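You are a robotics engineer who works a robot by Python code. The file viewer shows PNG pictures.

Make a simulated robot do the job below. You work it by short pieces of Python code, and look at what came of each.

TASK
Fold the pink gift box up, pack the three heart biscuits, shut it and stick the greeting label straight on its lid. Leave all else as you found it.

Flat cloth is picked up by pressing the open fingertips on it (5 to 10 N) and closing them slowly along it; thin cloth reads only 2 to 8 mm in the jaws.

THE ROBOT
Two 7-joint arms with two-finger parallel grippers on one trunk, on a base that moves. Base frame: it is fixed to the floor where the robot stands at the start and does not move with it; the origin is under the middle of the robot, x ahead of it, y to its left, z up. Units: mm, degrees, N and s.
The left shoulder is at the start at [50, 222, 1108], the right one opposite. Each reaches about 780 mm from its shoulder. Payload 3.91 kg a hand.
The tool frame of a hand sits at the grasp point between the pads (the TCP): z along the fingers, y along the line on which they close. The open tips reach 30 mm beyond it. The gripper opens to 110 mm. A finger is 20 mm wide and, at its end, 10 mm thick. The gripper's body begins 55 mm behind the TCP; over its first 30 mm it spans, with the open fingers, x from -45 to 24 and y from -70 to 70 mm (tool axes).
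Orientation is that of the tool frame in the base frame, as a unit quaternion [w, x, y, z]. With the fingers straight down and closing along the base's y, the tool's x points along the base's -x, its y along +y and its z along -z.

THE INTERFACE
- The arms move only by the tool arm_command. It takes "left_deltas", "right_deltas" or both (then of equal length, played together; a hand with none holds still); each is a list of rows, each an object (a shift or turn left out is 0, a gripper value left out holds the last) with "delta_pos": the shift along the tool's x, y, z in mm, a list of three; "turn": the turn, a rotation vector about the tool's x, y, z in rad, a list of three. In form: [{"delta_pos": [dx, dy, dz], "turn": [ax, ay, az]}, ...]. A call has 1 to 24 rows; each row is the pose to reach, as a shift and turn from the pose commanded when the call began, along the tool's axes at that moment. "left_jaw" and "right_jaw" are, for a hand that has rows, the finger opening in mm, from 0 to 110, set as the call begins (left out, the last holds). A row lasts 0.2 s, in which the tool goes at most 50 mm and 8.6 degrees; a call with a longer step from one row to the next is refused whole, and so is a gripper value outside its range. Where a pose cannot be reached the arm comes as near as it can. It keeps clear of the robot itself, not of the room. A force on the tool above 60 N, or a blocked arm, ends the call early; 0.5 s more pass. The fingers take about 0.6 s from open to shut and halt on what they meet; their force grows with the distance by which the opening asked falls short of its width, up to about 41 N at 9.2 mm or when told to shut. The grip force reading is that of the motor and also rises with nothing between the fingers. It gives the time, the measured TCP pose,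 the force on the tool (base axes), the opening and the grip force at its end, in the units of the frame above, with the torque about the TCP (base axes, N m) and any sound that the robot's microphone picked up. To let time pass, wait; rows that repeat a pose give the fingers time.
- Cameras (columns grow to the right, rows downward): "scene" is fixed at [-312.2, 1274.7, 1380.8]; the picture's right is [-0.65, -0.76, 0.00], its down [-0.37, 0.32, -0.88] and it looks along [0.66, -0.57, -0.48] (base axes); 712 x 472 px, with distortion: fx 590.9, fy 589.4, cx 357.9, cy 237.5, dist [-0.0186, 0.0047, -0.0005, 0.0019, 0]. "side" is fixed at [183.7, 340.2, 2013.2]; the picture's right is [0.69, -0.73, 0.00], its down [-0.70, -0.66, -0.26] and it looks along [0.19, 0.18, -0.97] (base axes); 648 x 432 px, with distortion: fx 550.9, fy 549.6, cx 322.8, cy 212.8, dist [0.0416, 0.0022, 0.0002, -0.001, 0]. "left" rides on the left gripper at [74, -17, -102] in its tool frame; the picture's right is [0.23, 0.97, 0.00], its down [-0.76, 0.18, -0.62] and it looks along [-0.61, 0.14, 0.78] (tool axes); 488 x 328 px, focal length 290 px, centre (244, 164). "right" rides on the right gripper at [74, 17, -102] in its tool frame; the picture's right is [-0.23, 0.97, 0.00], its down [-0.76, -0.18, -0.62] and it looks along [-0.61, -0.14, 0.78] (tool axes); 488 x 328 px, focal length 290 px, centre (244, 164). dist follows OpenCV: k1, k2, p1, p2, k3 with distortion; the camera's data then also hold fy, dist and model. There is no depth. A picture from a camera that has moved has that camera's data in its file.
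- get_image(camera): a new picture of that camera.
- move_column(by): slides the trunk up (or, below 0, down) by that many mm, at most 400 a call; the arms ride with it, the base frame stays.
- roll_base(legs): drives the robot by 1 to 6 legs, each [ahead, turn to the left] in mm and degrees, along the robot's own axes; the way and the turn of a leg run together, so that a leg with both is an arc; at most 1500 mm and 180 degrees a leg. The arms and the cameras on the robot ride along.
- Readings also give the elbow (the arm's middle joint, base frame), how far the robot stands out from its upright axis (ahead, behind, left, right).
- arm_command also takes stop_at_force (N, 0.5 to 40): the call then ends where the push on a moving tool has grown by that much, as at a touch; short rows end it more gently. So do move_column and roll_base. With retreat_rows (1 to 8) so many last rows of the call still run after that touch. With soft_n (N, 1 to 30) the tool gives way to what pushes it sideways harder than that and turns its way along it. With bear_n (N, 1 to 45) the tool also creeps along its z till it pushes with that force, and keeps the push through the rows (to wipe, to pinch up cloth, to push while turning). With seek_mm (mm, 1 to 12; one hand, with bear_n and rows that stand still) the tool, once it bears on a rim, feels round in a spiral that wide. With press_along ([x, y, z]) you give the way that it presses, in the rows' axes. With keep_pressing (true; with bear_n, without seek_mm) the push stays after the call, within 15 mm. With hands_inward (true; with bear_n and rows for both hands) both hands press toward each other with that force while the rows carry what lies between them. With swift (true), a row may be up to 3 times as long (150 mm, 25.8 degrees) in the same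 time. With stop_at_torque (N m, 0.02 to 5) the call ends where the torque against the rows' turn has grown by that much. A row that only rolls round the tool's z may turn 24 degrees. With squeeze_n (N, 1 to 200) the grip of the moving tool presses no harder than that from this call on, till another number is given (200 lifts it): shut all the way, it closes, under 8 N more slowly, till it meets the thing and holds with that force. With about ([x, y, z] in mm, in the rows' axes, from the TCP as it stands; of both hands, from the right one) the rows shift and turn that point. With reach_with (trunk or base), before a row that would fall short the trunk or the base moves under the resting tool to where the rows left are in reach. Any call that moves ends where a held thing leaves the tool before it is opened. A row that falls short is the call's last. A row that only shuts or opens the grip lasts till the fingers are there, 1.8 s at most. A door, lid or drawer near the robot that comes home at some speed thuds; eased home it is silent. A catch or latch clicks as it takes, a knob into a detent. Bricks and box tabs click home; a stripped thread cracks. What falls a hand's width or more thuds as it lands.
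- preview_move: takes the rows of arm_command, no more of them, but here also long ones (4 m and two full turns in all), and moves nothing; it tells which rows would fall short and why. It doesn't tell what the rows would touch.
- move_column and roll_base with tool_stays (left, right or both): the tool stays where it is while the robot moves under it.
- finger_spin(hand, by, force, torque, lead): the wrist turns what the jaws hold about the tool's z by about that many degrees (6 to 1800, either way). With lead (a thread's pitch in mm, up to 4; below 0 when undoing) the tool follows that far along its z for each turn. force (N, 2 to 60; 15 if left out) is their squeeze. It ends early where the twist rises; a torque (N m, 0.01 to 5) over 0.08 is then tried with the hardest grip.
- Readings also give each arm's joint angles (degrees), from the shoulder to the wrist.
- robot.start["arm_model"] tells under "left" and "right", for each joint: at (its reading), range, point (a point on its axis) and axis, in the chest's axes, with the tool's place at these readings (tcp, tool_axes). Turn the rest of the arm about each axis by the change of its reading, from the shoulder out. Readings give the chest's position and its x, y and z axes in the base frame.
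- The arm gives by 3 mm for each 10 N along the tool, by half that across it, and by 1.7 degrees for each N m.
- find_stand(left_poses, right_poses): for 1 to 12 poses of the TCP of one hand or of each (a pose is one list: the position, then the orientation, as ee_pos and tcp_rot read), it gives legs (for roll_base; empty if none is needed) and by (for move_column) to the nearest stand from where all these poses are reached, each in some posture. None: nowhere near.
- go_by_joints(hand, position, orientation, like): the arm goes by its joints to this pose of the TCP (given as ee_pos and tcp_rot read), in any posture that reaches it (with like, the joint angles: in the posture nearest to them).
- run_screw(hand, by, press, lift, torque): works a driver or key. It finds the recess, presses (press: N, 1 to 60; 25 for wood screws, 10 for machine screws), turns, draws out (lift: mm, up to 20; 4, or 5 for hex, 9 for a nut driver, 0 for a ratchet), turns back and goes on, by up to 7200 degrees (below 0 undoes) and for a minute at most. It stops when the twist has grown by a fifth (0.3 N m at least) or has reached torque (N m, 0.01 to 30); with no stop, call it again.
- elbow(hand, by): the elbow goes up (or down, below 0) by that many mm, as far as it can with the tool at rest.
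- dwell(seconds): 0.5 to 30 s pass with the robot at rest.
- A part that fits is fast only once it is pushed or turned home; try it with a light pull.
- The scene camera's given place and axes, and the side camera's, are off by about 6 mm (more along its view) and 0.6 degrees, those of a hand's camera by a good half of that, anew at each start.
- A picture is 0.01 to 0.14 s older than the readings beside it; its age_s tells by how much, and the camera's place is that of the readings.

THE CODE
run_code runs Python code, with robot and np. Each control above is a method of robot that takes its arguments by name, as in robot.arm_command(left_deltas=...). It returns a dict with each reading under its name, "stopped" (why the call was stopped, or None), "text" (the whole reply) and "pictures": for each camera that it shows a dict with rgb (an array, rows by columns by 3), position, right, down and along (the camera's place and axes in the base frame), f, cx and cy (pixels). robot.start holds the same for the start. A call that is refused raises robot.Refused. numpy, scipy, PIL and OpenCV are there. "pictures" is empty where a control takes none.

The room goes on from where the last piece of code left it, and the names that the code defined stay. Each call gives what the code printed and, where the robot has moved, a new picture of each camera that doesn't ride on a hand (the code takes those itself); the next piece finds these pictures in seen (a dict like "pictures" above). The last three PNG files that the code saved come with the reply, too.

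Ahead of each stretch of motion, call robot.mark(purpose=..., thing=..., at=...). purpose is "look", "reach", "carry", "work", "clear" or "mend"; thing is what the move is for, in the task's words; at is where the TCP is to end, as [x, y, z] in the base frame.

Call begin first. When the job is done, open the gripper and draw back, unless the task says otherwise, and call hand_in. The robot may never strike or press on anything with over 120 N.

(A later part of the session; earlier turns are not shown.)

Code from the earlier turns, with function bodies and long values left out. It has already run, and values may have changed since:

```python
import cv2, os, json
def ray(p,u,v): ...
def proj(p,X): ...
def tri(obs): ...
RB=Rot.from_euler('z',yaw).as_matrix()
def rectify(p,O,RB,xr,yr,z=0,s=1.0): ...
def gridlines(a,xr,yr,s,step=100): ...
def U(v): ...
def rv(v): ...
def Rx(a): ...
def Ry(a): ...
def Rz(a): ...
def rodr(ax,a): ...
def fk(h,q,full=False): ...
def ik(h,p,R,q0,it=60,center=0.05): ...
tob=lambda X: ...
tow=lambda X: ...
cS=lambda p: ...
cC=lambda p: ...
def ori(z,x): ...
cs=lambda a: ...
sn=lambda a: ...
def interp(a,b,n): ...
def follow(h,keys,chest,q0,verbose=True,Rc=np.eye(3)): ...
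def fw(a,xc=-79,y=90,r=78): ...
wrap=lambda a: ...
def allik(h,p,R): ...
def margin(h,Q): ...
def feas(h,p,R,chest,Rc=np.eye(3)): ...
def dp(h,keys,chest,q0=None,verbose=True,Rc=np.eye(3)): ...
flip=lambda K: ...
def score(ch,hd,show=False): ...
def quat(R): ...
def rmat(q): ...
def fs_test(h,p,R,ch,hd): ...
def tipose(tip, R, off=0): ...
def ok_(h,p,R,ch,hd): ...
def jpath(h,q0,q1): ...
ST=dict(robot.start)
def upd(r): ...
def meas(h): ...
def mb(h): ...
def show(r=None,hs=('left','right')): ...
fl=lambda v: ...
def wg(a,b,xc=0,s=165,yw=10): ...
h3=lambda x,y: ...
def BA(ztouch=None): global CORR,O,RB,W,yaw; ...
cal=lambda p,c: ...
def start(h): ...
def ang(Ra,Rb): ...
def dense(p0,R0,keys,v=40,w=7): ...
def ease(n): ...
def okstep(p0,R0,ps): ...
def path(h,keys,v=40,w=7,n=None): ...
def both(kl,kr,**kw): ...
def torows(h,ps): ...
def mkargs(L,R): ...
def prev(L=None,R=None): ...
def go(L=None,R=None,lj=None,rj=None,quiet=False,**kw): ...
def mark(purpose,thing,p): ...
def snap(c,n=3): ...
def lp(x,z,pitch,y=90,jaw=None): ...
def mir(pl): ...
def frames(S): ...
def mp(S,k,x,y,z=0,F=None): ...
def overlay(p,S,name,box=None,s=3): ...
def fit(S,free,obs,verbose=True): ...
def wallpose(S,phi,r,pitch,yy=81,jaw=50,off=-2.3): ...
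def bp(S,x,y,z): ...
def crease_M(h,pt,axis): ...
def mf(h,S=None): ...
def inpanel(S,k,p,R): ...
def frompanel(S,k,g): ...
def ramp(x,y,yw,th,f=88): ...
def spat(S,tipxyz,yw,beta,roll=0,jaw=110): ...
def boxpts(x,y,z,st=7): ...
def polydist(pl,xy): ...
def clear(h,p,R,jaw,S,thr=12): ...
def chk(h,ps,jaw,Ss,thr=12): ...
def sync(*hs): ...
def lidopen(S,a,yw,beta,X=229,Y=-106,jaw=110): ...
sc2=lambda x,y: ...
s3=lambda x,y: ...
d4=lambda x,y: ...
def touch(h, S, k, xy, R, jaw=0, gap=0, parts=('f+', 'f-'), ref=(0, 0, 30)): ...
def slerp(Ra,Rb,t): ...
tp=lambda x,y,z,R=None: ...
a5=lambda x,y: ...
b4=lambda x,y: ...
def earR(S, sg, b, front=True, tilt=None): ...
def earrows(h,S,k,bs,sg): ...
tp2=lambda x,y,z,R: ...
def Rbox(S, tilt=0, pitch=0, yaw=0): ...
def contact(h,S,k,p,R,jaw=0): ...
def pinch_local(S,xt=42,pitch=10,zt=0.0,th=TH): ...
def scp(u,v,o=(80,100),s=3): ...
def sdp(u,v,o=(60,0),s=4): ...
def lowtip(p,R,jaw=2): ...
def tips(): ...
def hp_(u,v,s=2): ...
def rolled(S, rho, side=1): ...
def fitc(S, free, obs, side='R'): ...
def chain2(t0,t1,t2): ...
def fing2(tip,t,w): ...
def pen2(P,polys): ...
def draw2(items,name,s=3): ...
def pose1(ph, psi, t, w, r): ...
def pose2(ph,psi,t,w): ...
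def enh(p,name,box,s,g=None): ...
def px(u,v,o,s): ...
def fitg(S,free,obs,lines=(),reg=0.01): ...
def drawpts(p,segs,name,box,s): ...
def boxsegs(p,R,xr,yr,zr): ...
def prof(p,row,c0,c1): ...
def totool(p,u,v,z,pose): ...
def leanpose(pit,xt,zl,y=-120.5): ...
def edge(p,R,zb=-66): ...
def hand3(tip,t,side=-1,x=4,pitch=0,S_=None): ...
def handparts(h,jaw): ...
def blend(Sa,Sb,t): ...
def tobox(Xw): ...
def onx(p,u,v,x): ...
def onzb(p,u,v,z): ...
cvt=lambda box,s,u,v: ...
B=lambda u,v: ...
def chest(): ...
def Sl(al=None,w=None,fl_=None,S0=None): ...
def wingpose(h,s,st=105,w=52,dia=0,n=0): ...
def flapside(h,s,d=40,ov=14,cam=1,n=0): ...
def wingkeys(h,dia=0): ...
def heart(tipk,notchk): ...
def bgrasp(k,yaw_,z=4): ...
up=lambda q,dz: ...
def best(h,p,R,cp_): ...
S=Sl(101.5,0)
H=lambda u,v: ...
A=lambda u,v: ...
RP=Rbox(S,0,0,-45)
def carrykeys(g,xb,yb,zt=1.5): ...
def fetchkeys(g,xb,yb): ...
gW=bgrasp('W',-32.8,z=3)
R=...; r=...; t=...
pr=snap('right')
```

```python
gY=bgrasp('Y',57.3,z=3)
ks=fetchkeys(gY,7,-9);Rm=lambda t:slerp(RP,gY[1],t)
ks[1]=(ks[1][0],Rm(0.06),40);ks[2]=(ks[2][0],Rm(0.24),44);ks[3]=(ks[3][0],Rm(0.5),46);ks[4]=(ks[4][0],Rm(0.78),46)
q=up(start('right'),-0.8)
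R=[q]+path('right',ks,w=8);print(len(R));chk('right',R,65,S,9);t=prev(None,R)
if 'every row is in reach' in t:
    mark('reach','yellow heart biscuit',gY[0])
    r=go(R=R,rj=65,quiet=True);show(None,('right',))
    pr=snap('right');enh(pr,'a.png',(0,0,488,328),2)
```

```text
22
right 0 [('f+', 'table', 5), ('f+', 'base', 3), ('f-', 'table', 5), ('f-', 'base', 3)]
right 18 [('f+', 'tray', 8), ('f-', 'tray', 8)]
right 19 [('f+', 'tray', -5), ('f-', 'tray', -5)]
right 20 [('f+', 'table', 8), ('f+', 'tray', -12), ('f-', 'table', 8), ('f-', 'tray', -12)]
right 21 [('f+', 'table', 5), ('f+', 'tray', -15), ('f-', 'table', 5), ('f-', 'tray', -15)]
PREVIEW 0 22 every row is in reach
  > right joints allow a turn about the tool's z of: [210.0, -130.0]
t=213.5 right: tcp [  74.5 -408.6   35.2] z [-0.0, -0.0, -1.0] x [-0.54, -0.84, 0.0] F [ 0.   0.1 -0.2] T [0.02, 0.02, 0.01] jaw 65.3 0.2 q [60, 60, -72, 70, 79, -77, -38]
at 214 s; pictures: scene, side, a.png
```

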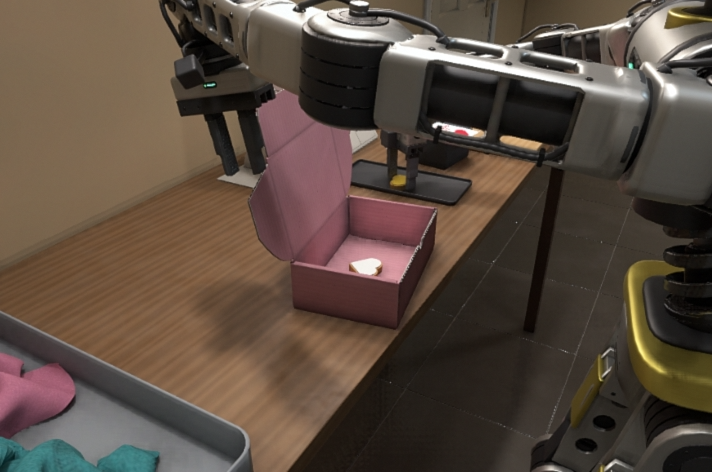

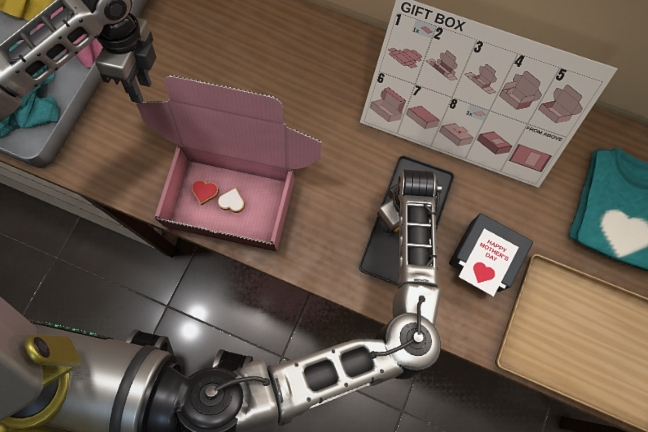

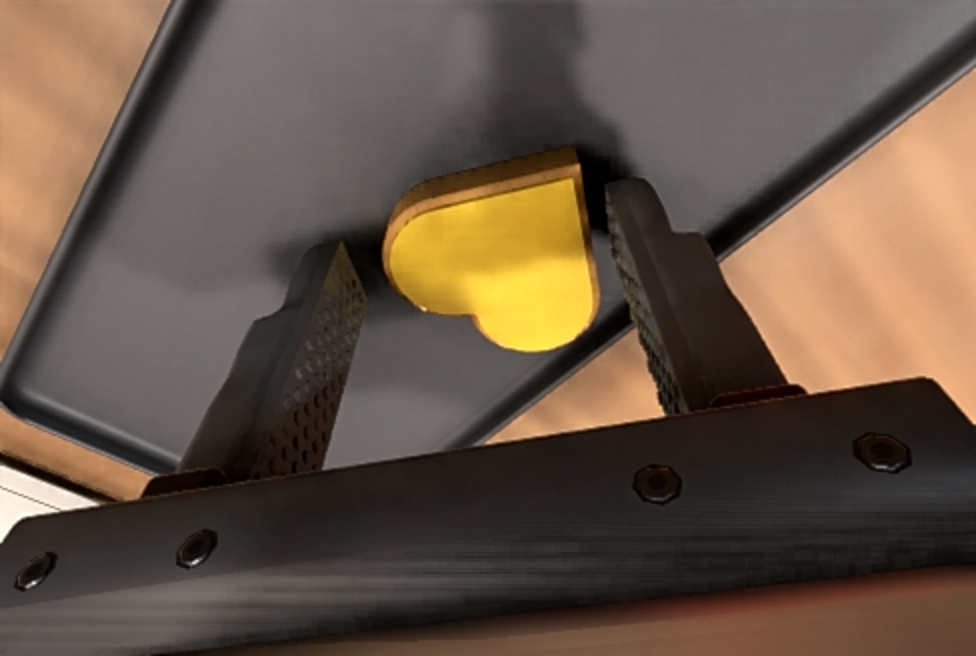

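```python
r=go(R=[gY],rj=0,squeeze_n=10,quiet=True);show(None,('right',))
RP=Rbox(S,0,0,45)
if 47<ST['right_grip_width']<54:
    zt=mb('right')[0][2]-30-0.3
    ks=[(gY[0]+[0,2,22],gY[1],22),(tp2(15,-268,84,RP)[0],RP,44),(*tp2(8,-150,104,RP),44),(*tp2(12,-80,98,RP),36),(*tp2(14,-70,60,RP),36),(*tp2(14,-70,20,RP),32),(*tp2(14,-70,zt,RP),12)]
    R=path('right',ks);print(len(R),zt);chk('right',R,52,S,9);t=prev(None,R)
    if 'every row is in reach' in t:
        mark('carry','yellow heart biscuit',R[-1][0])
        r=go(R=R,quiet=True);show(r,('right',));tips()
pr=snap('right');overlay(pr,S,'a.png',None,2)
```

```text
> right joints allow a turn about the tool's z of: [210.0, -130.0]
t=214.9 right: tcp [  74.4 -408.5   35.2] z [-0.0, -0.0, -1.0] x [-0.54, -0.84, 0.0] F [ 0.9 -0.1 -0.2] T [-0.03, -0.01, 0.02] jaw 50.2 11.6 q [60, 60, -72, 70, 79, -77, -38]
15 4.855203914806862
right 0 [('f+', 'tray', -5), ('f-', 'tray', -5)]
right 11 [('f-', 'sR', 8)]
right 12 [('f-', 'sR', 9)]
right 13 [('f+', 'table', 9), ('f+', 'base', 7), ('f-', 'table', 9), ('f-', 'base', 7), ('f-', 'sR', 8)]
right 14 [('f+', 'table', 7), ('f+', 'base', 5), ('f-', 'table', 7), ('f-', 'base', 5), ('f-', 'sR', 8)]
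PREVIEW 0 15 every row is in reach
  > right joints allow a turn about the tool's z of: [190.0, -190.0]
  > right joints allow a turn about the tool's z of: [190.0, -190.0]
t=218.3 right: tcp [ -13.8 -124.3   35.2] z [-0.0, -0.0, -1.0] x [-0.57, -0.82, 0.0] F [ 0.2  0.2 -0.1] T [-0.03, -0.01, -0.01] jaw 50.1 11.5 q [61, 36, -78, 95, 66, -87, 12]
left tip [113.5 164.1 226.1]
right tip [ 14.5 -69.8   5.2]
at 218 s; pictures: scene, side, a.png
```

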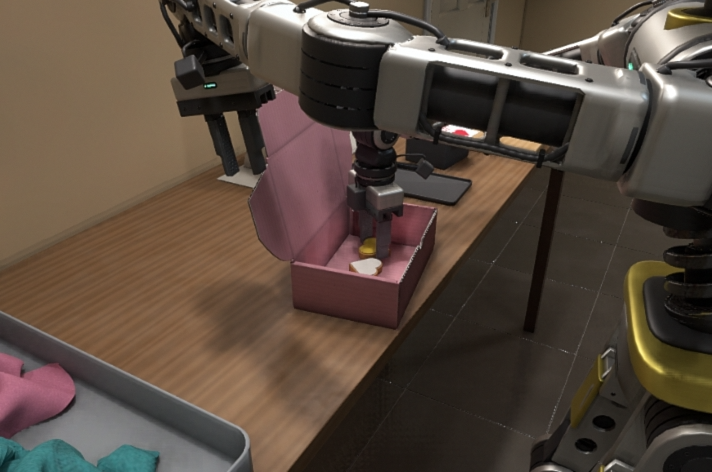

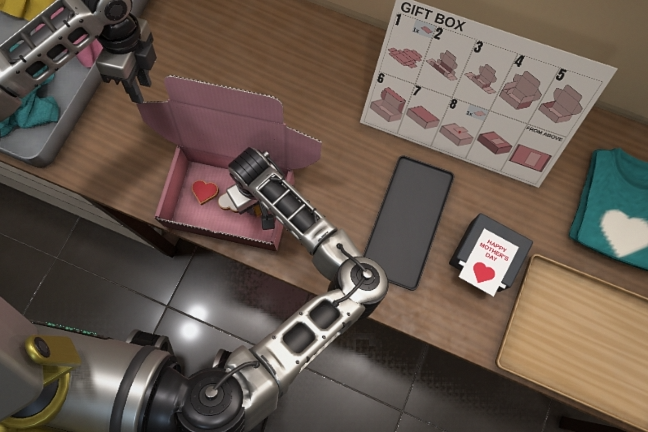

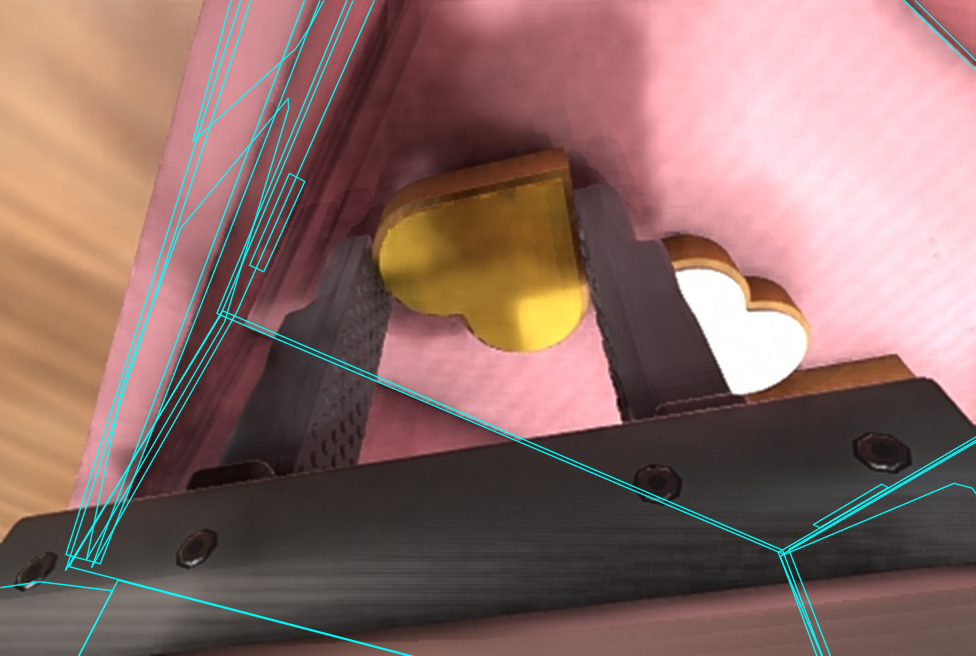

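```python
hovR=wingpose('right',S,st=152)
ks=[(*tp2(14,-70,24,RP),22),(*tp2(12,-72,70,RP),40),(*tp2(10,-100,140,Rbox(S,0,-3,57)),45),(*tp2(34,-150,215,Rbox(S,0,-8,76)),45),(*tp2(74,-164,234,Rbox(S,0,-11,87)),35),(*hovR,28)]
R=[up(start('right'),-1)]+path('right',ks);print(len(R));chk('right',R,57,S,9);t=prev(None,R)
if 'every row is in reach' in t:
    mark('reach','right wing of the lid',hovR[0])
    r=go(R=R,rj=57,squeeze_n=200,quiet=True);show(None)
    pr=snap('right');overlay(pr,S,'a.png',None,2);pl=snap('left');overlay(pl,S,'b.png',None,2)
```

```text
13
right 0 [('f+', 'table', 6), ('f+', 'base', 4), ('f-', 'table', 6), ('f-', 'base', 4), ('f-', 'sR', 6), ('f-', 'iR', 6)]
right 1 [('f-', 'sR', 7), ('f-', 'iR', 6)]
right 2 [('f-', 'sR', 6), ('f-', 'iR', 6)]
PREVIEW 0 13 every row is in reach
  > right joints allow a turn about the tool's z of: [230.0, -110.0]
t=221.2 left: tcp [ 48.3 124.4 255.6] z [-0.19, -0.04, -0.98] x [-0.18, 0.98, 0.0] F [-0.5  0.7 -0.2] T [0.0, 0.0, 0.0] jaw 29.8 0.0 q [96, 7, -87, 43, 98, -106, -52]
t=221.2 right: tcp [ 107.3 -197.9  256.8] z [-0.2, -0.04, -0.98] x [0.18, -0.98, 0.0] F [ 0.1 -0.  -0.8] T [0.04, 0.02, 0.01] jaw 57.1 0.0 q [96, 29, -87, 54, 96, -108, -63]
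at 221 s; pictures: scene, side, a.png, b.png
```

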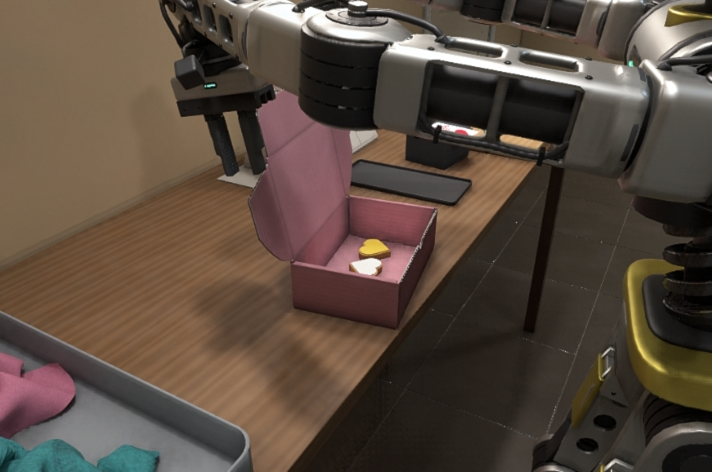

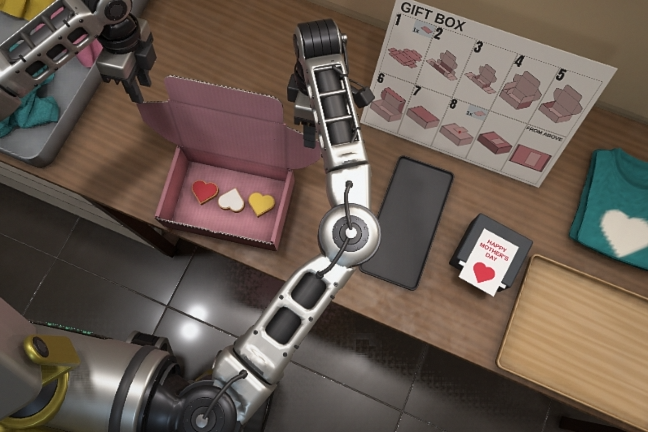

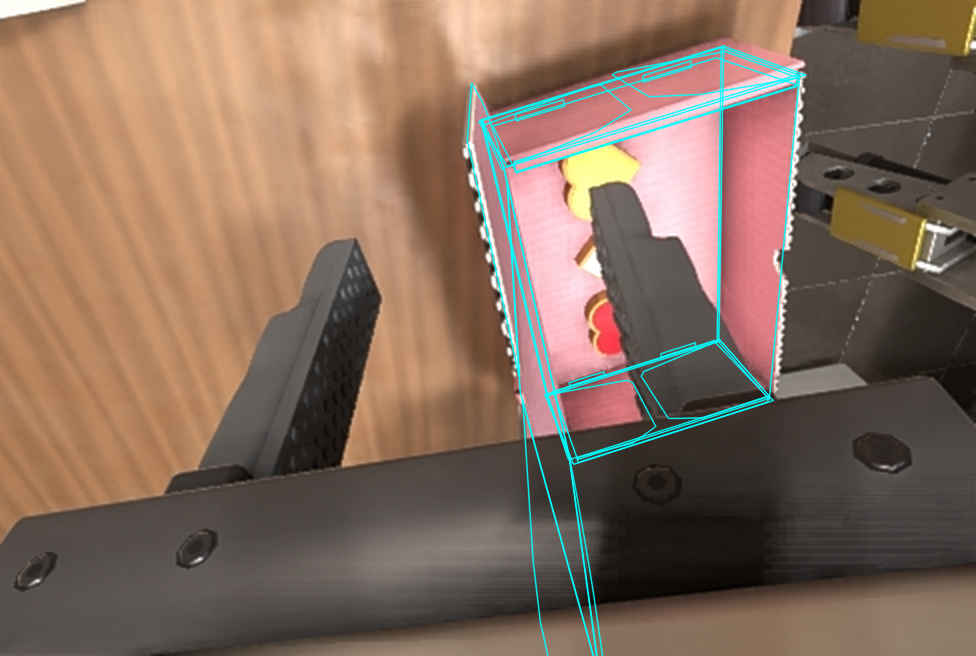

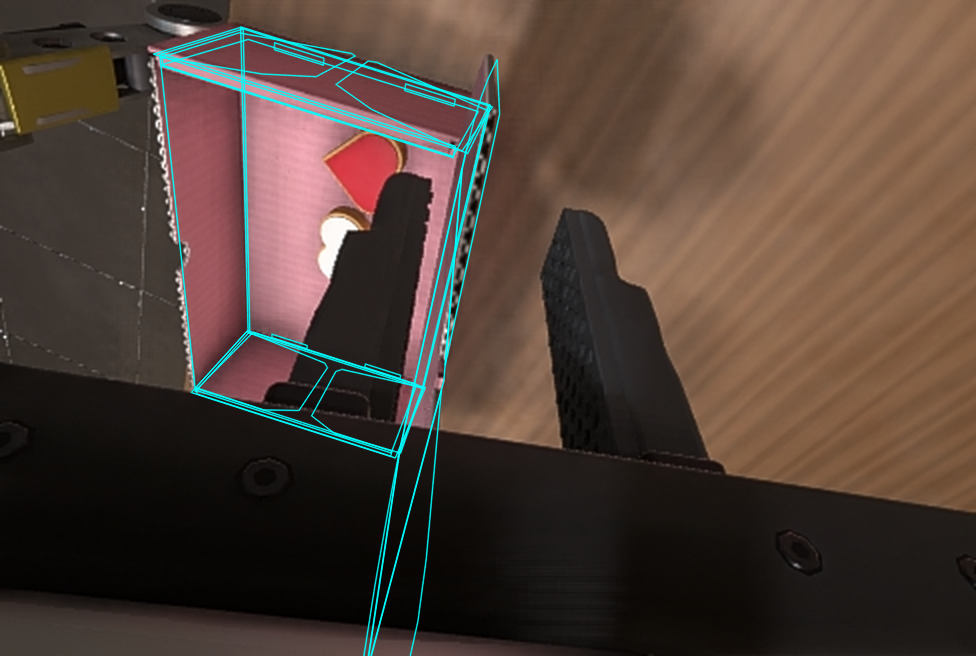

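```python
prW,plW=snap('right',5),snap('left',5);pdW,psW=snap('side',5),snap('scene',5)
enh(prW,'a.png',(215,10,415,225),5);enh(plW,'b.png',(65,5,265,220),5)
```

```text
at 221 s; pictures: a.png, b.png
```

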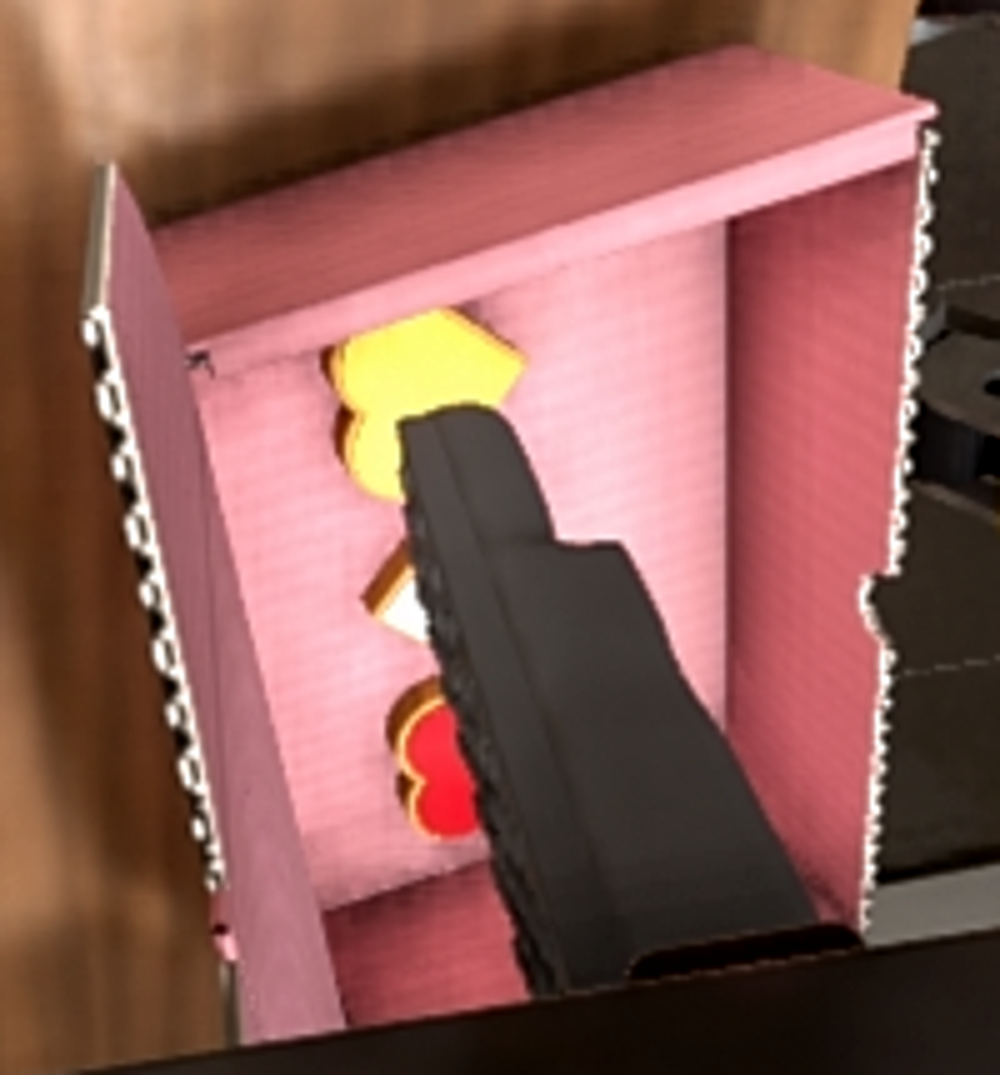

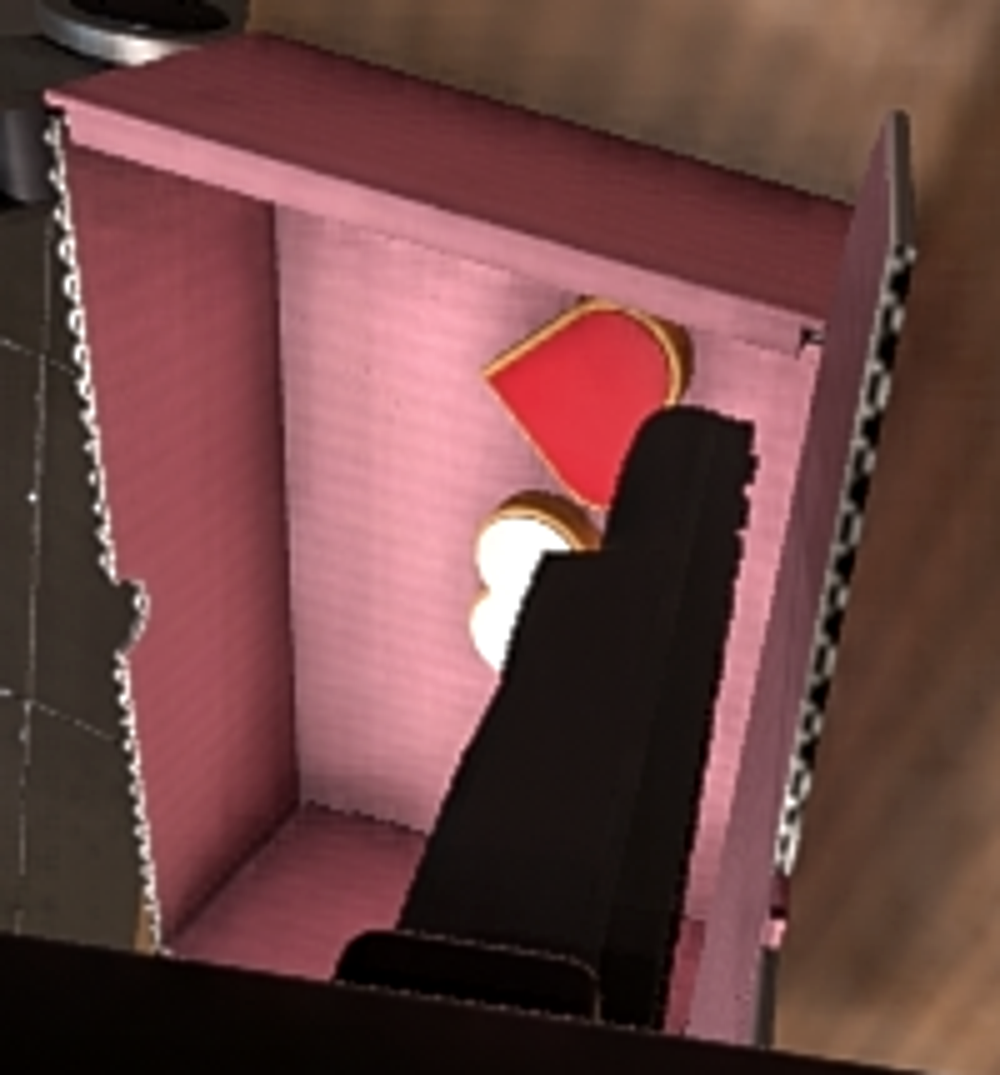

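```python
cR=lambda u,v:cvt((215,10),5,u,v);cL=lambda u,v:cvt((65,5),5,u,v)
oRr=[(prW,'wR',(280.5,-181.5,-1),cR(95,315)),(prW,'wR',(225,-181.5,-1),cR(110,163)),(prW,'wR',(305,-112,-1),cR(215,885)),(prW,'lid',(312,-112,-1),cR(224,932))]
oLl=[(plW,'wL',(280.5,181.5,-1),cL(903,252)),(plW,'wL',(225,181.5,-1),cL(897,112)),(plW,'wL',(305,112,-1),cL(785,868)),(plW,'lid',(312,112,-1),cL(777,922))]
for o_ in (oRr,oLl):
    for p,k,xy,uv in o_: print(k,xy,proj(p,tow(mp(S,k,*xy)))[0]-uv)
for nm,a,b in(('notchR',cR(892,572),cL(122,655)),('notchL',cR(890,645),cL(115,580)),('whitetip',cR(362,602),None),):
    if b: X,e=tri([(prW,*a),(plW,*b)]);print(nm,tobox(X),e)
print('R top',onzb(prW,*cR(935,105),80),'bot',onzb(prW,*cR(742,45),-1),'strip in',onzb(prW,*cR(915,157),80),onzb(prW,*cR(213,377),80),'far bottom',onzb(prW,*cR(325,910),0))
print('L top',onzb(plW,*cL(47,97),80),'bot',onzb(plW,*cL(260,32),-1),'strip in',onzb(plW,*cL(70,142),80),onzb(plW,*cL(798,355),80),'far bottom',onzb(plW,*cL(300,800),0))
def onpanel(p,u,v,k,s=None,z=-1):
    Rf,tf=frames(s or S)[k];o,rr=ray(p,u,v);a=Rf.T@(tob(o)-tf);b=Rf.T@RB.T@rr;return a+b*(z-a[2])/b[2]
enh(pdW,'a.png',(125,65,335,265),5);enh(psW,'b.png',(240,85,445,335),4)
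```

```text
wR (280.5, -181.5, -1) [-2.5 -2.9]
wR (225, -181.5, -1) [-2.9 -0.9]
wR (305, -112, -1) [-0.2  1.4]
lid (312, -112, -1) [-1.6 -0.3]
wL (280.5, 181.5, -1) [5.7 1.9]
wL (225, 181.5, -1) [5.2 2.4]
wL (305, 112, -1) [1.9 3.8]
lid (312, 112, -1) [2.8 1. ]
notchR [-81.5 -13.5  76.3] [np.float64(0.21258294324525567), np.float64(0.2125829432453132)]
notchL [-81.9   9.   76.4] [np.float64(0.9533651693682537), np.float64(0.9533651693681541)]
R top [ -78.4 -127.8   80. ] bot [ -82.  -125.2   -1. ] strip in [ -75.  -118.5   80. ] [  76.8 -117.6   80. ] far bottom [ 65.1 114.3   0. ]
L top [-81.4 123.1  80. ] bot [-83.4 122.6  -1. ] strip in [-77.5 115.6  80. ] [ 74.8 118.8  80. ] far bottom [ -76.6 -118.7    0. ]
at 221 s; pictures: a.png, b.png
```

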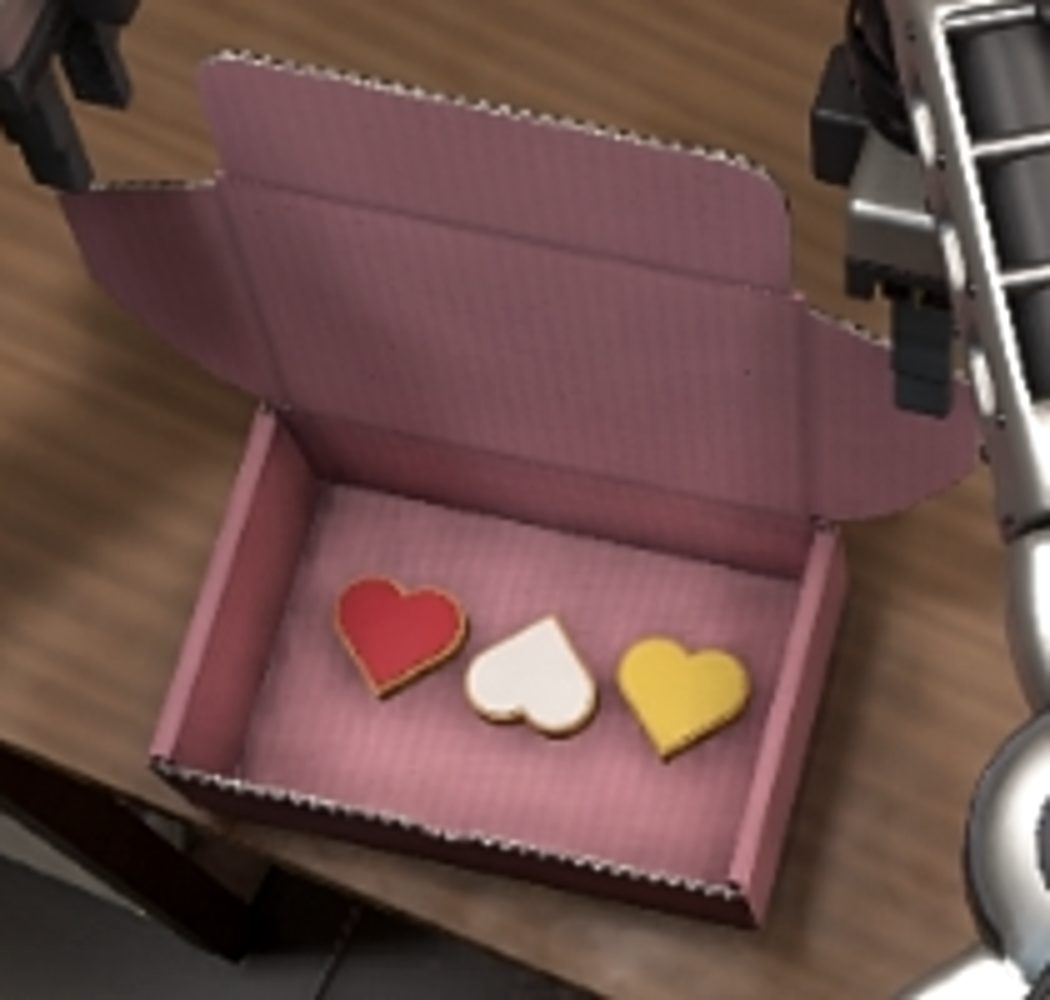

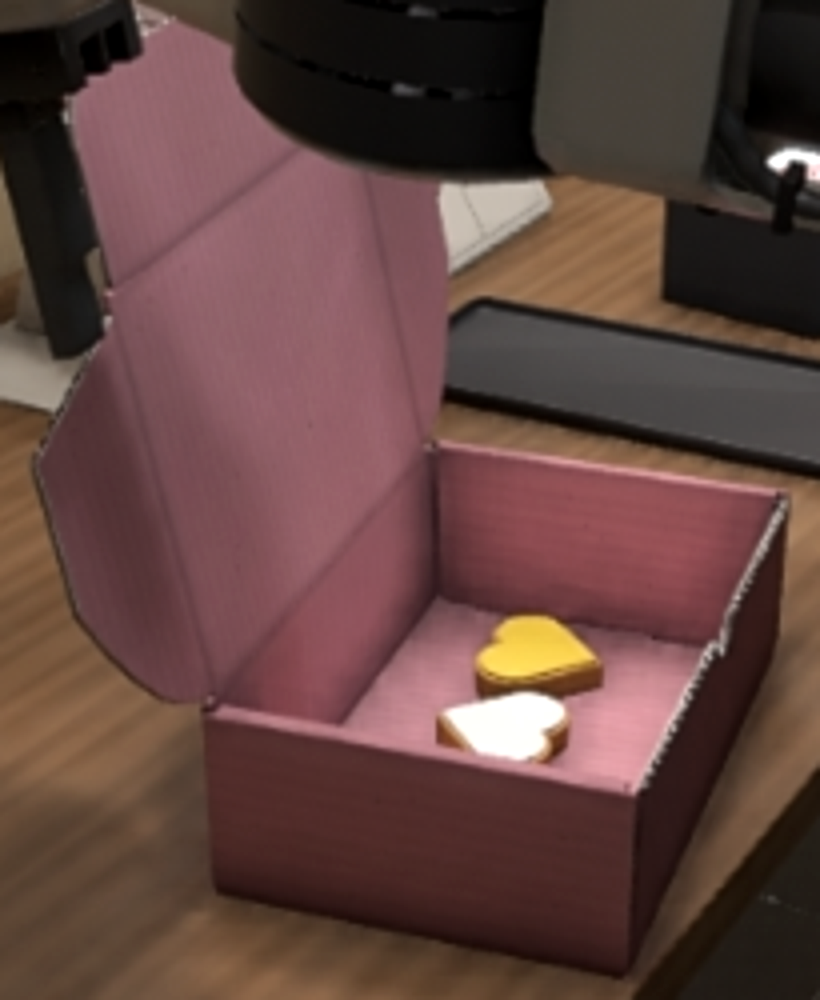

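```python
S=Sl(101.3,0)
WP=dict(st=103,w=55)
gl=wingpose('left',S,n=0.8,**WP);gr=wingpose('right',S,n=-0.5,**WP)
L,R=both([(*gl,18)],[(*gr,18)])
mark('reach','side wings of the lid',gr[0])
r=go(L=L,R=R,lj=22,rj=22,quiet=True)
r=go(L=[gl],R=[gr],lj=0,rj=0,squeeze_n=25)
pr=snap('right');overlay(pr,S,'a.png',None,2);pl=snap('left');overlay(pl,S,'b.png',None,2)
```

```text
> left joints allow a turn about the tool's z of: [120.0, -220.0]
  > right joints allow a turn about the tool's z of: [230.0, -110.0]
  > left joints allow a turn about the tool's z of: [120.0, -220.0]
  > right joints allow a turn about the tool's z of: [230.0, -110.0]
t=223.8 left: tcp [ 36.5 126.1 209.1] z [-0.2, -0.04, -0.98] x [-0.18, 0.98, -0.0] F [-0.3 -0.1  0.3] T [0.02, 0.05, -0.03] jaw 2.2 25.7 q [91, 11, -87, 52, 96, -102, -49]
t=223.8 right: tcp [  98.  -201.6  208.8] z [-0.2, -0.04, -0.98] x [0.18, -0.98, 0.0] F [-0.9  0.4 -0.2] T [-0.09, 0.05, 0.05] jaw 2.4 24.7 q [91, 32, -88, 60, 95, -103, -61]
at 224 s; pictures: scene, side, a.png, b.png
```

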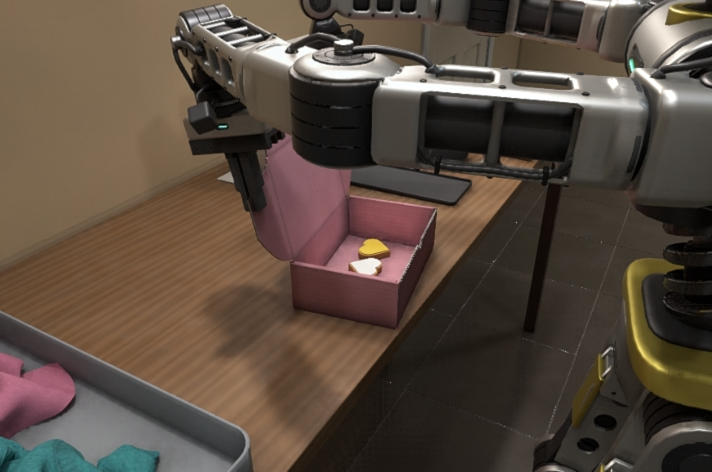

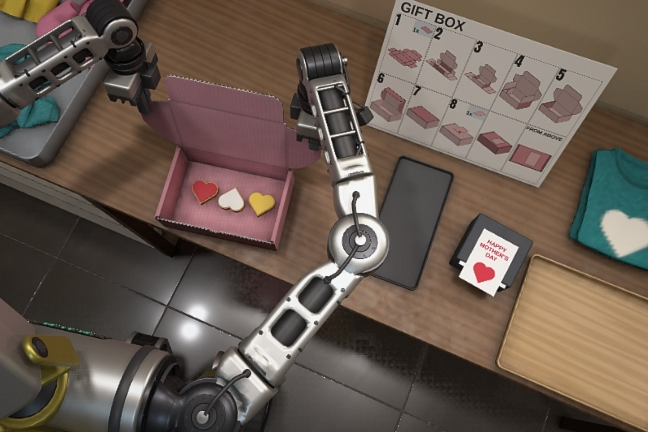

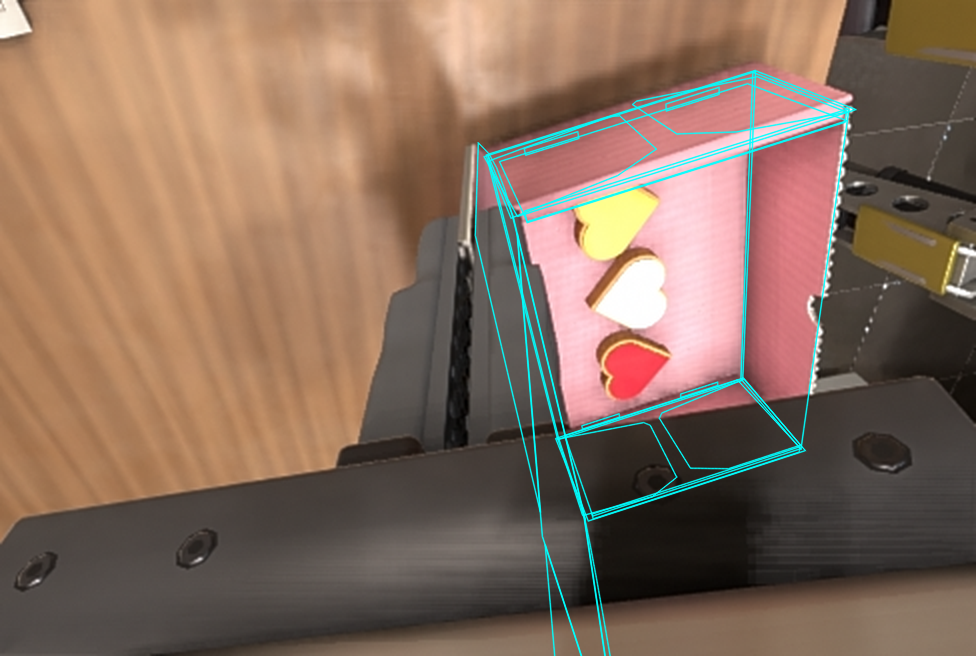

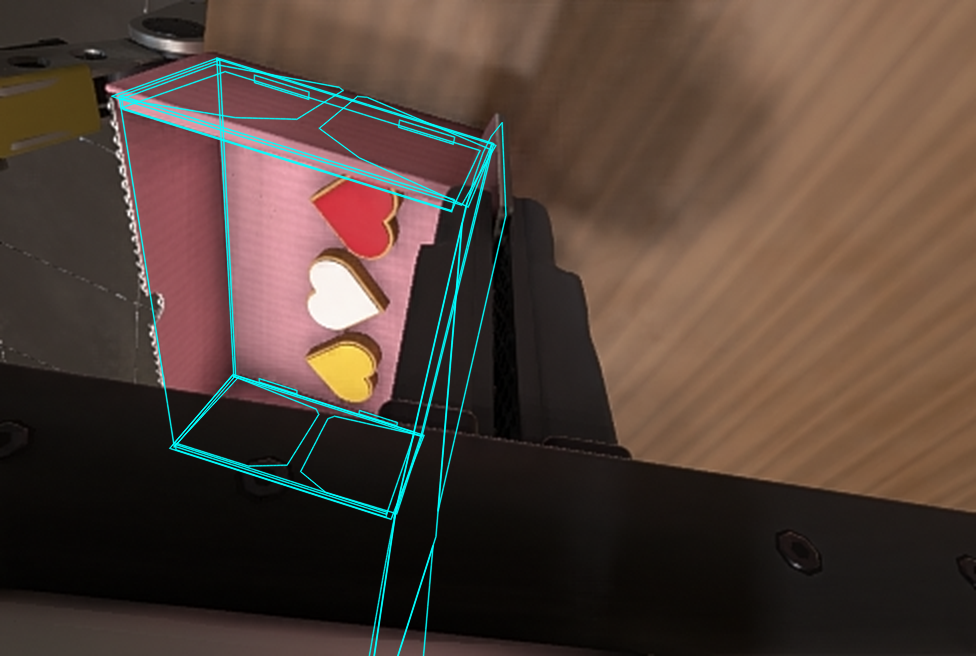

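```python
ts=ease(15);Ss=[Sl(101.3-11.3*t**2,93*t) for t in ts]
L=[wingpose('left',s,n=0.8*(1-t),**WP) for s,t in zip(Ss,ts)];R=[wingpose('right',s,n=-0.5*(1-t),**WP) for s,t in zip(Ss,ts)]
print(okstep(*start('left'),L),okstep(*start('right'),R));t=prev(L,R)
if 'every row is in reach' in t:
    mark('work','side wings of the lid',R[-1][0])
    r=go(L=L,R=R);S=Ss[-1]
    pr=snap('right');overlay(pr,S,'a.png',None,2);pl=snap('left');overlay(pl,S,'b.png',None,2)
```

```text
True True
PREVIEW 15 15 every row is in reach
  > left joints allow a turn about the tool's z of: [240.0, -100.0]
  > right joints allow a turn about the tool's z of: [110.0, -230.0]
t=227.3 left: tcp [-31.4  55.6 211.4] z [-0.0, 0.0, -1.0] x [-0.97, -0.23, 0.0] F [-0.7  2.1  2.6] T [0.03, 0.08, 0.0] jaw 2.2 25.3 q [94, 17, -91, 87, 94, -91, 72]
t=227.3 right: tcp [   7.4 -159.8  211.6] z [0.0, -0.0, -1.0] x [-0.99, -0.12, -0.0] F [-0.1 -0.3  0.5] T [-0.0, -0.09, 0.07] jaw 2.4 25.7 q [93, 44, -89, 99, 92, -93, 59]
at 227 s; pictures: scene, side, a.png, b.png
```

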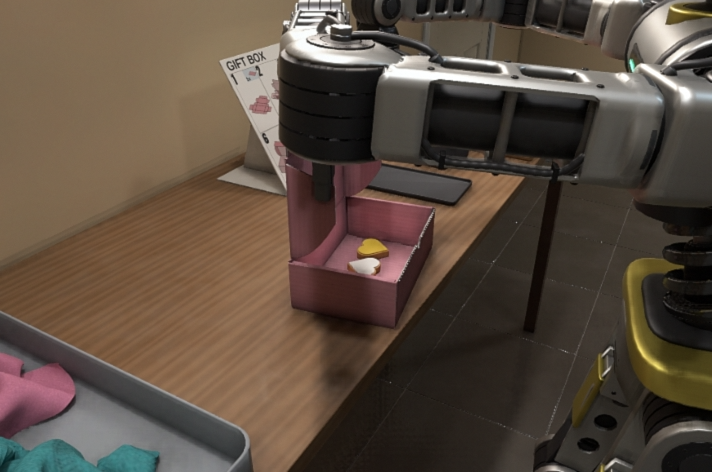

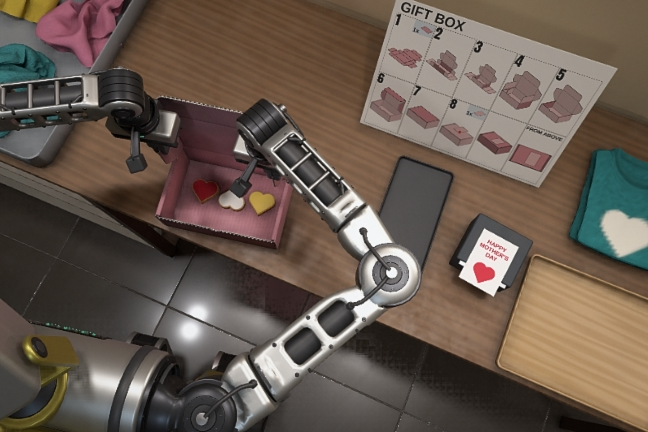

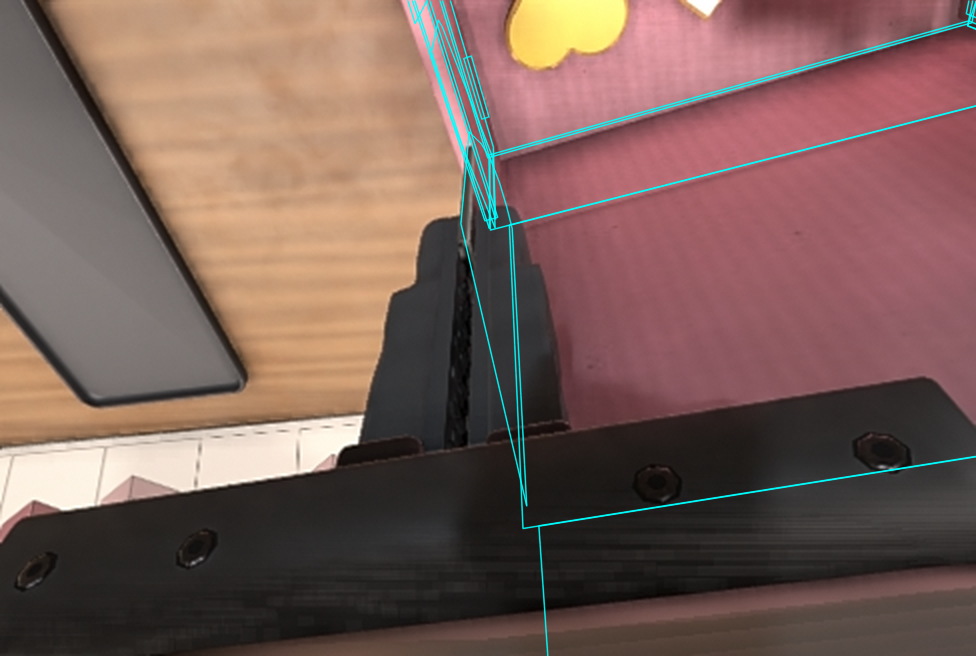

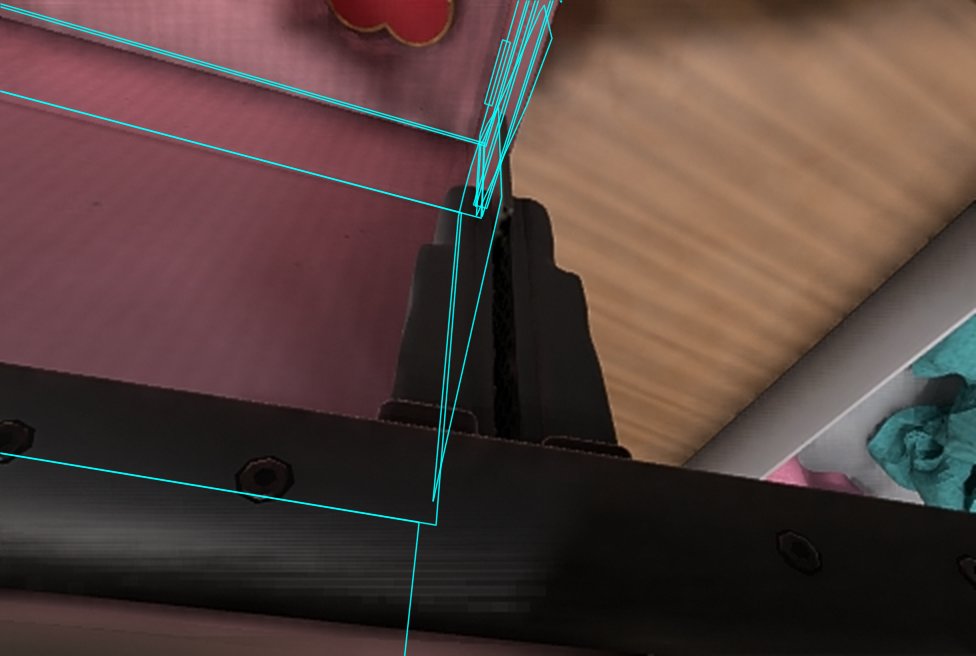

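```python
pr=snap('right',5);pl=snap('left',5)
def darkline(p,cols,rows):
    g=cv2.GaussianBlur(p['rgb'].astype(np.float32).sum(2),(0,0),0.7);out=[]
    for c_,r0 in zip(cols,rows):
        pf=g[r0-8:r0+9,c_-2:c_+3].mean(1);d2=pf[:-4]+pf[4:]-2*pf[2:-2];i=d2.argmax();i=min(max(i,1),len(d2)-2)
        out.append((c_,r0-6+i+0.5*(d2[i-1]-d2[i+1])/(d2[i-1]-2*d2[i]+d2[i+1])))
    return out
for p,ys in((pr,(-85,-60,-30,0)),(pl,(85,60,30,0))):
    for z,x in((0,78),(77.5,82)):
        uv=proj(p,[tow(bp(S,x,y,z)) for y in ys]);q=darkline(p,np.round(uv[:,0]).astype(int),np.round(uv[:,1]+3).astype(int))
        print(z,[np.round(onzb(p,*u,z)[:2],1).tolist() for u in q])
print(mp(S,'lid',157.5,0,0)-bp(S,0,0,0),tobox(tow(mp(S,'lid',157.5,0,0))))
enh(pr,'a.png',(220,0,488,200),4);enh(pl,'b.png',(0,0,268,200),4)
pd=snap('side');overlay(pd,S,'c.png',(125,65,335,265),5)
```

```text
0 [[83.6, -86.6], [83.3, -61.0], [82.8, -30.8], [82.2, -0.6]]
77.5 [[85.8, -85.9], [85.6, -60.7], [85.1, -30.4], [84.4, 0.2]]
0 [[81.5, 85.7], [81.9, 61.0], [82.3, 30.8], [82.8, 0.6]]
77.5 [[83.7, 85.7], [84.0, 59.9], [84.7, 30.1], [85.2, -0.2]]
[80.7 14.4 77.4] [82.  -0.  77.4]
at 227 s; pictures: a.png, b.png, c.png
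```

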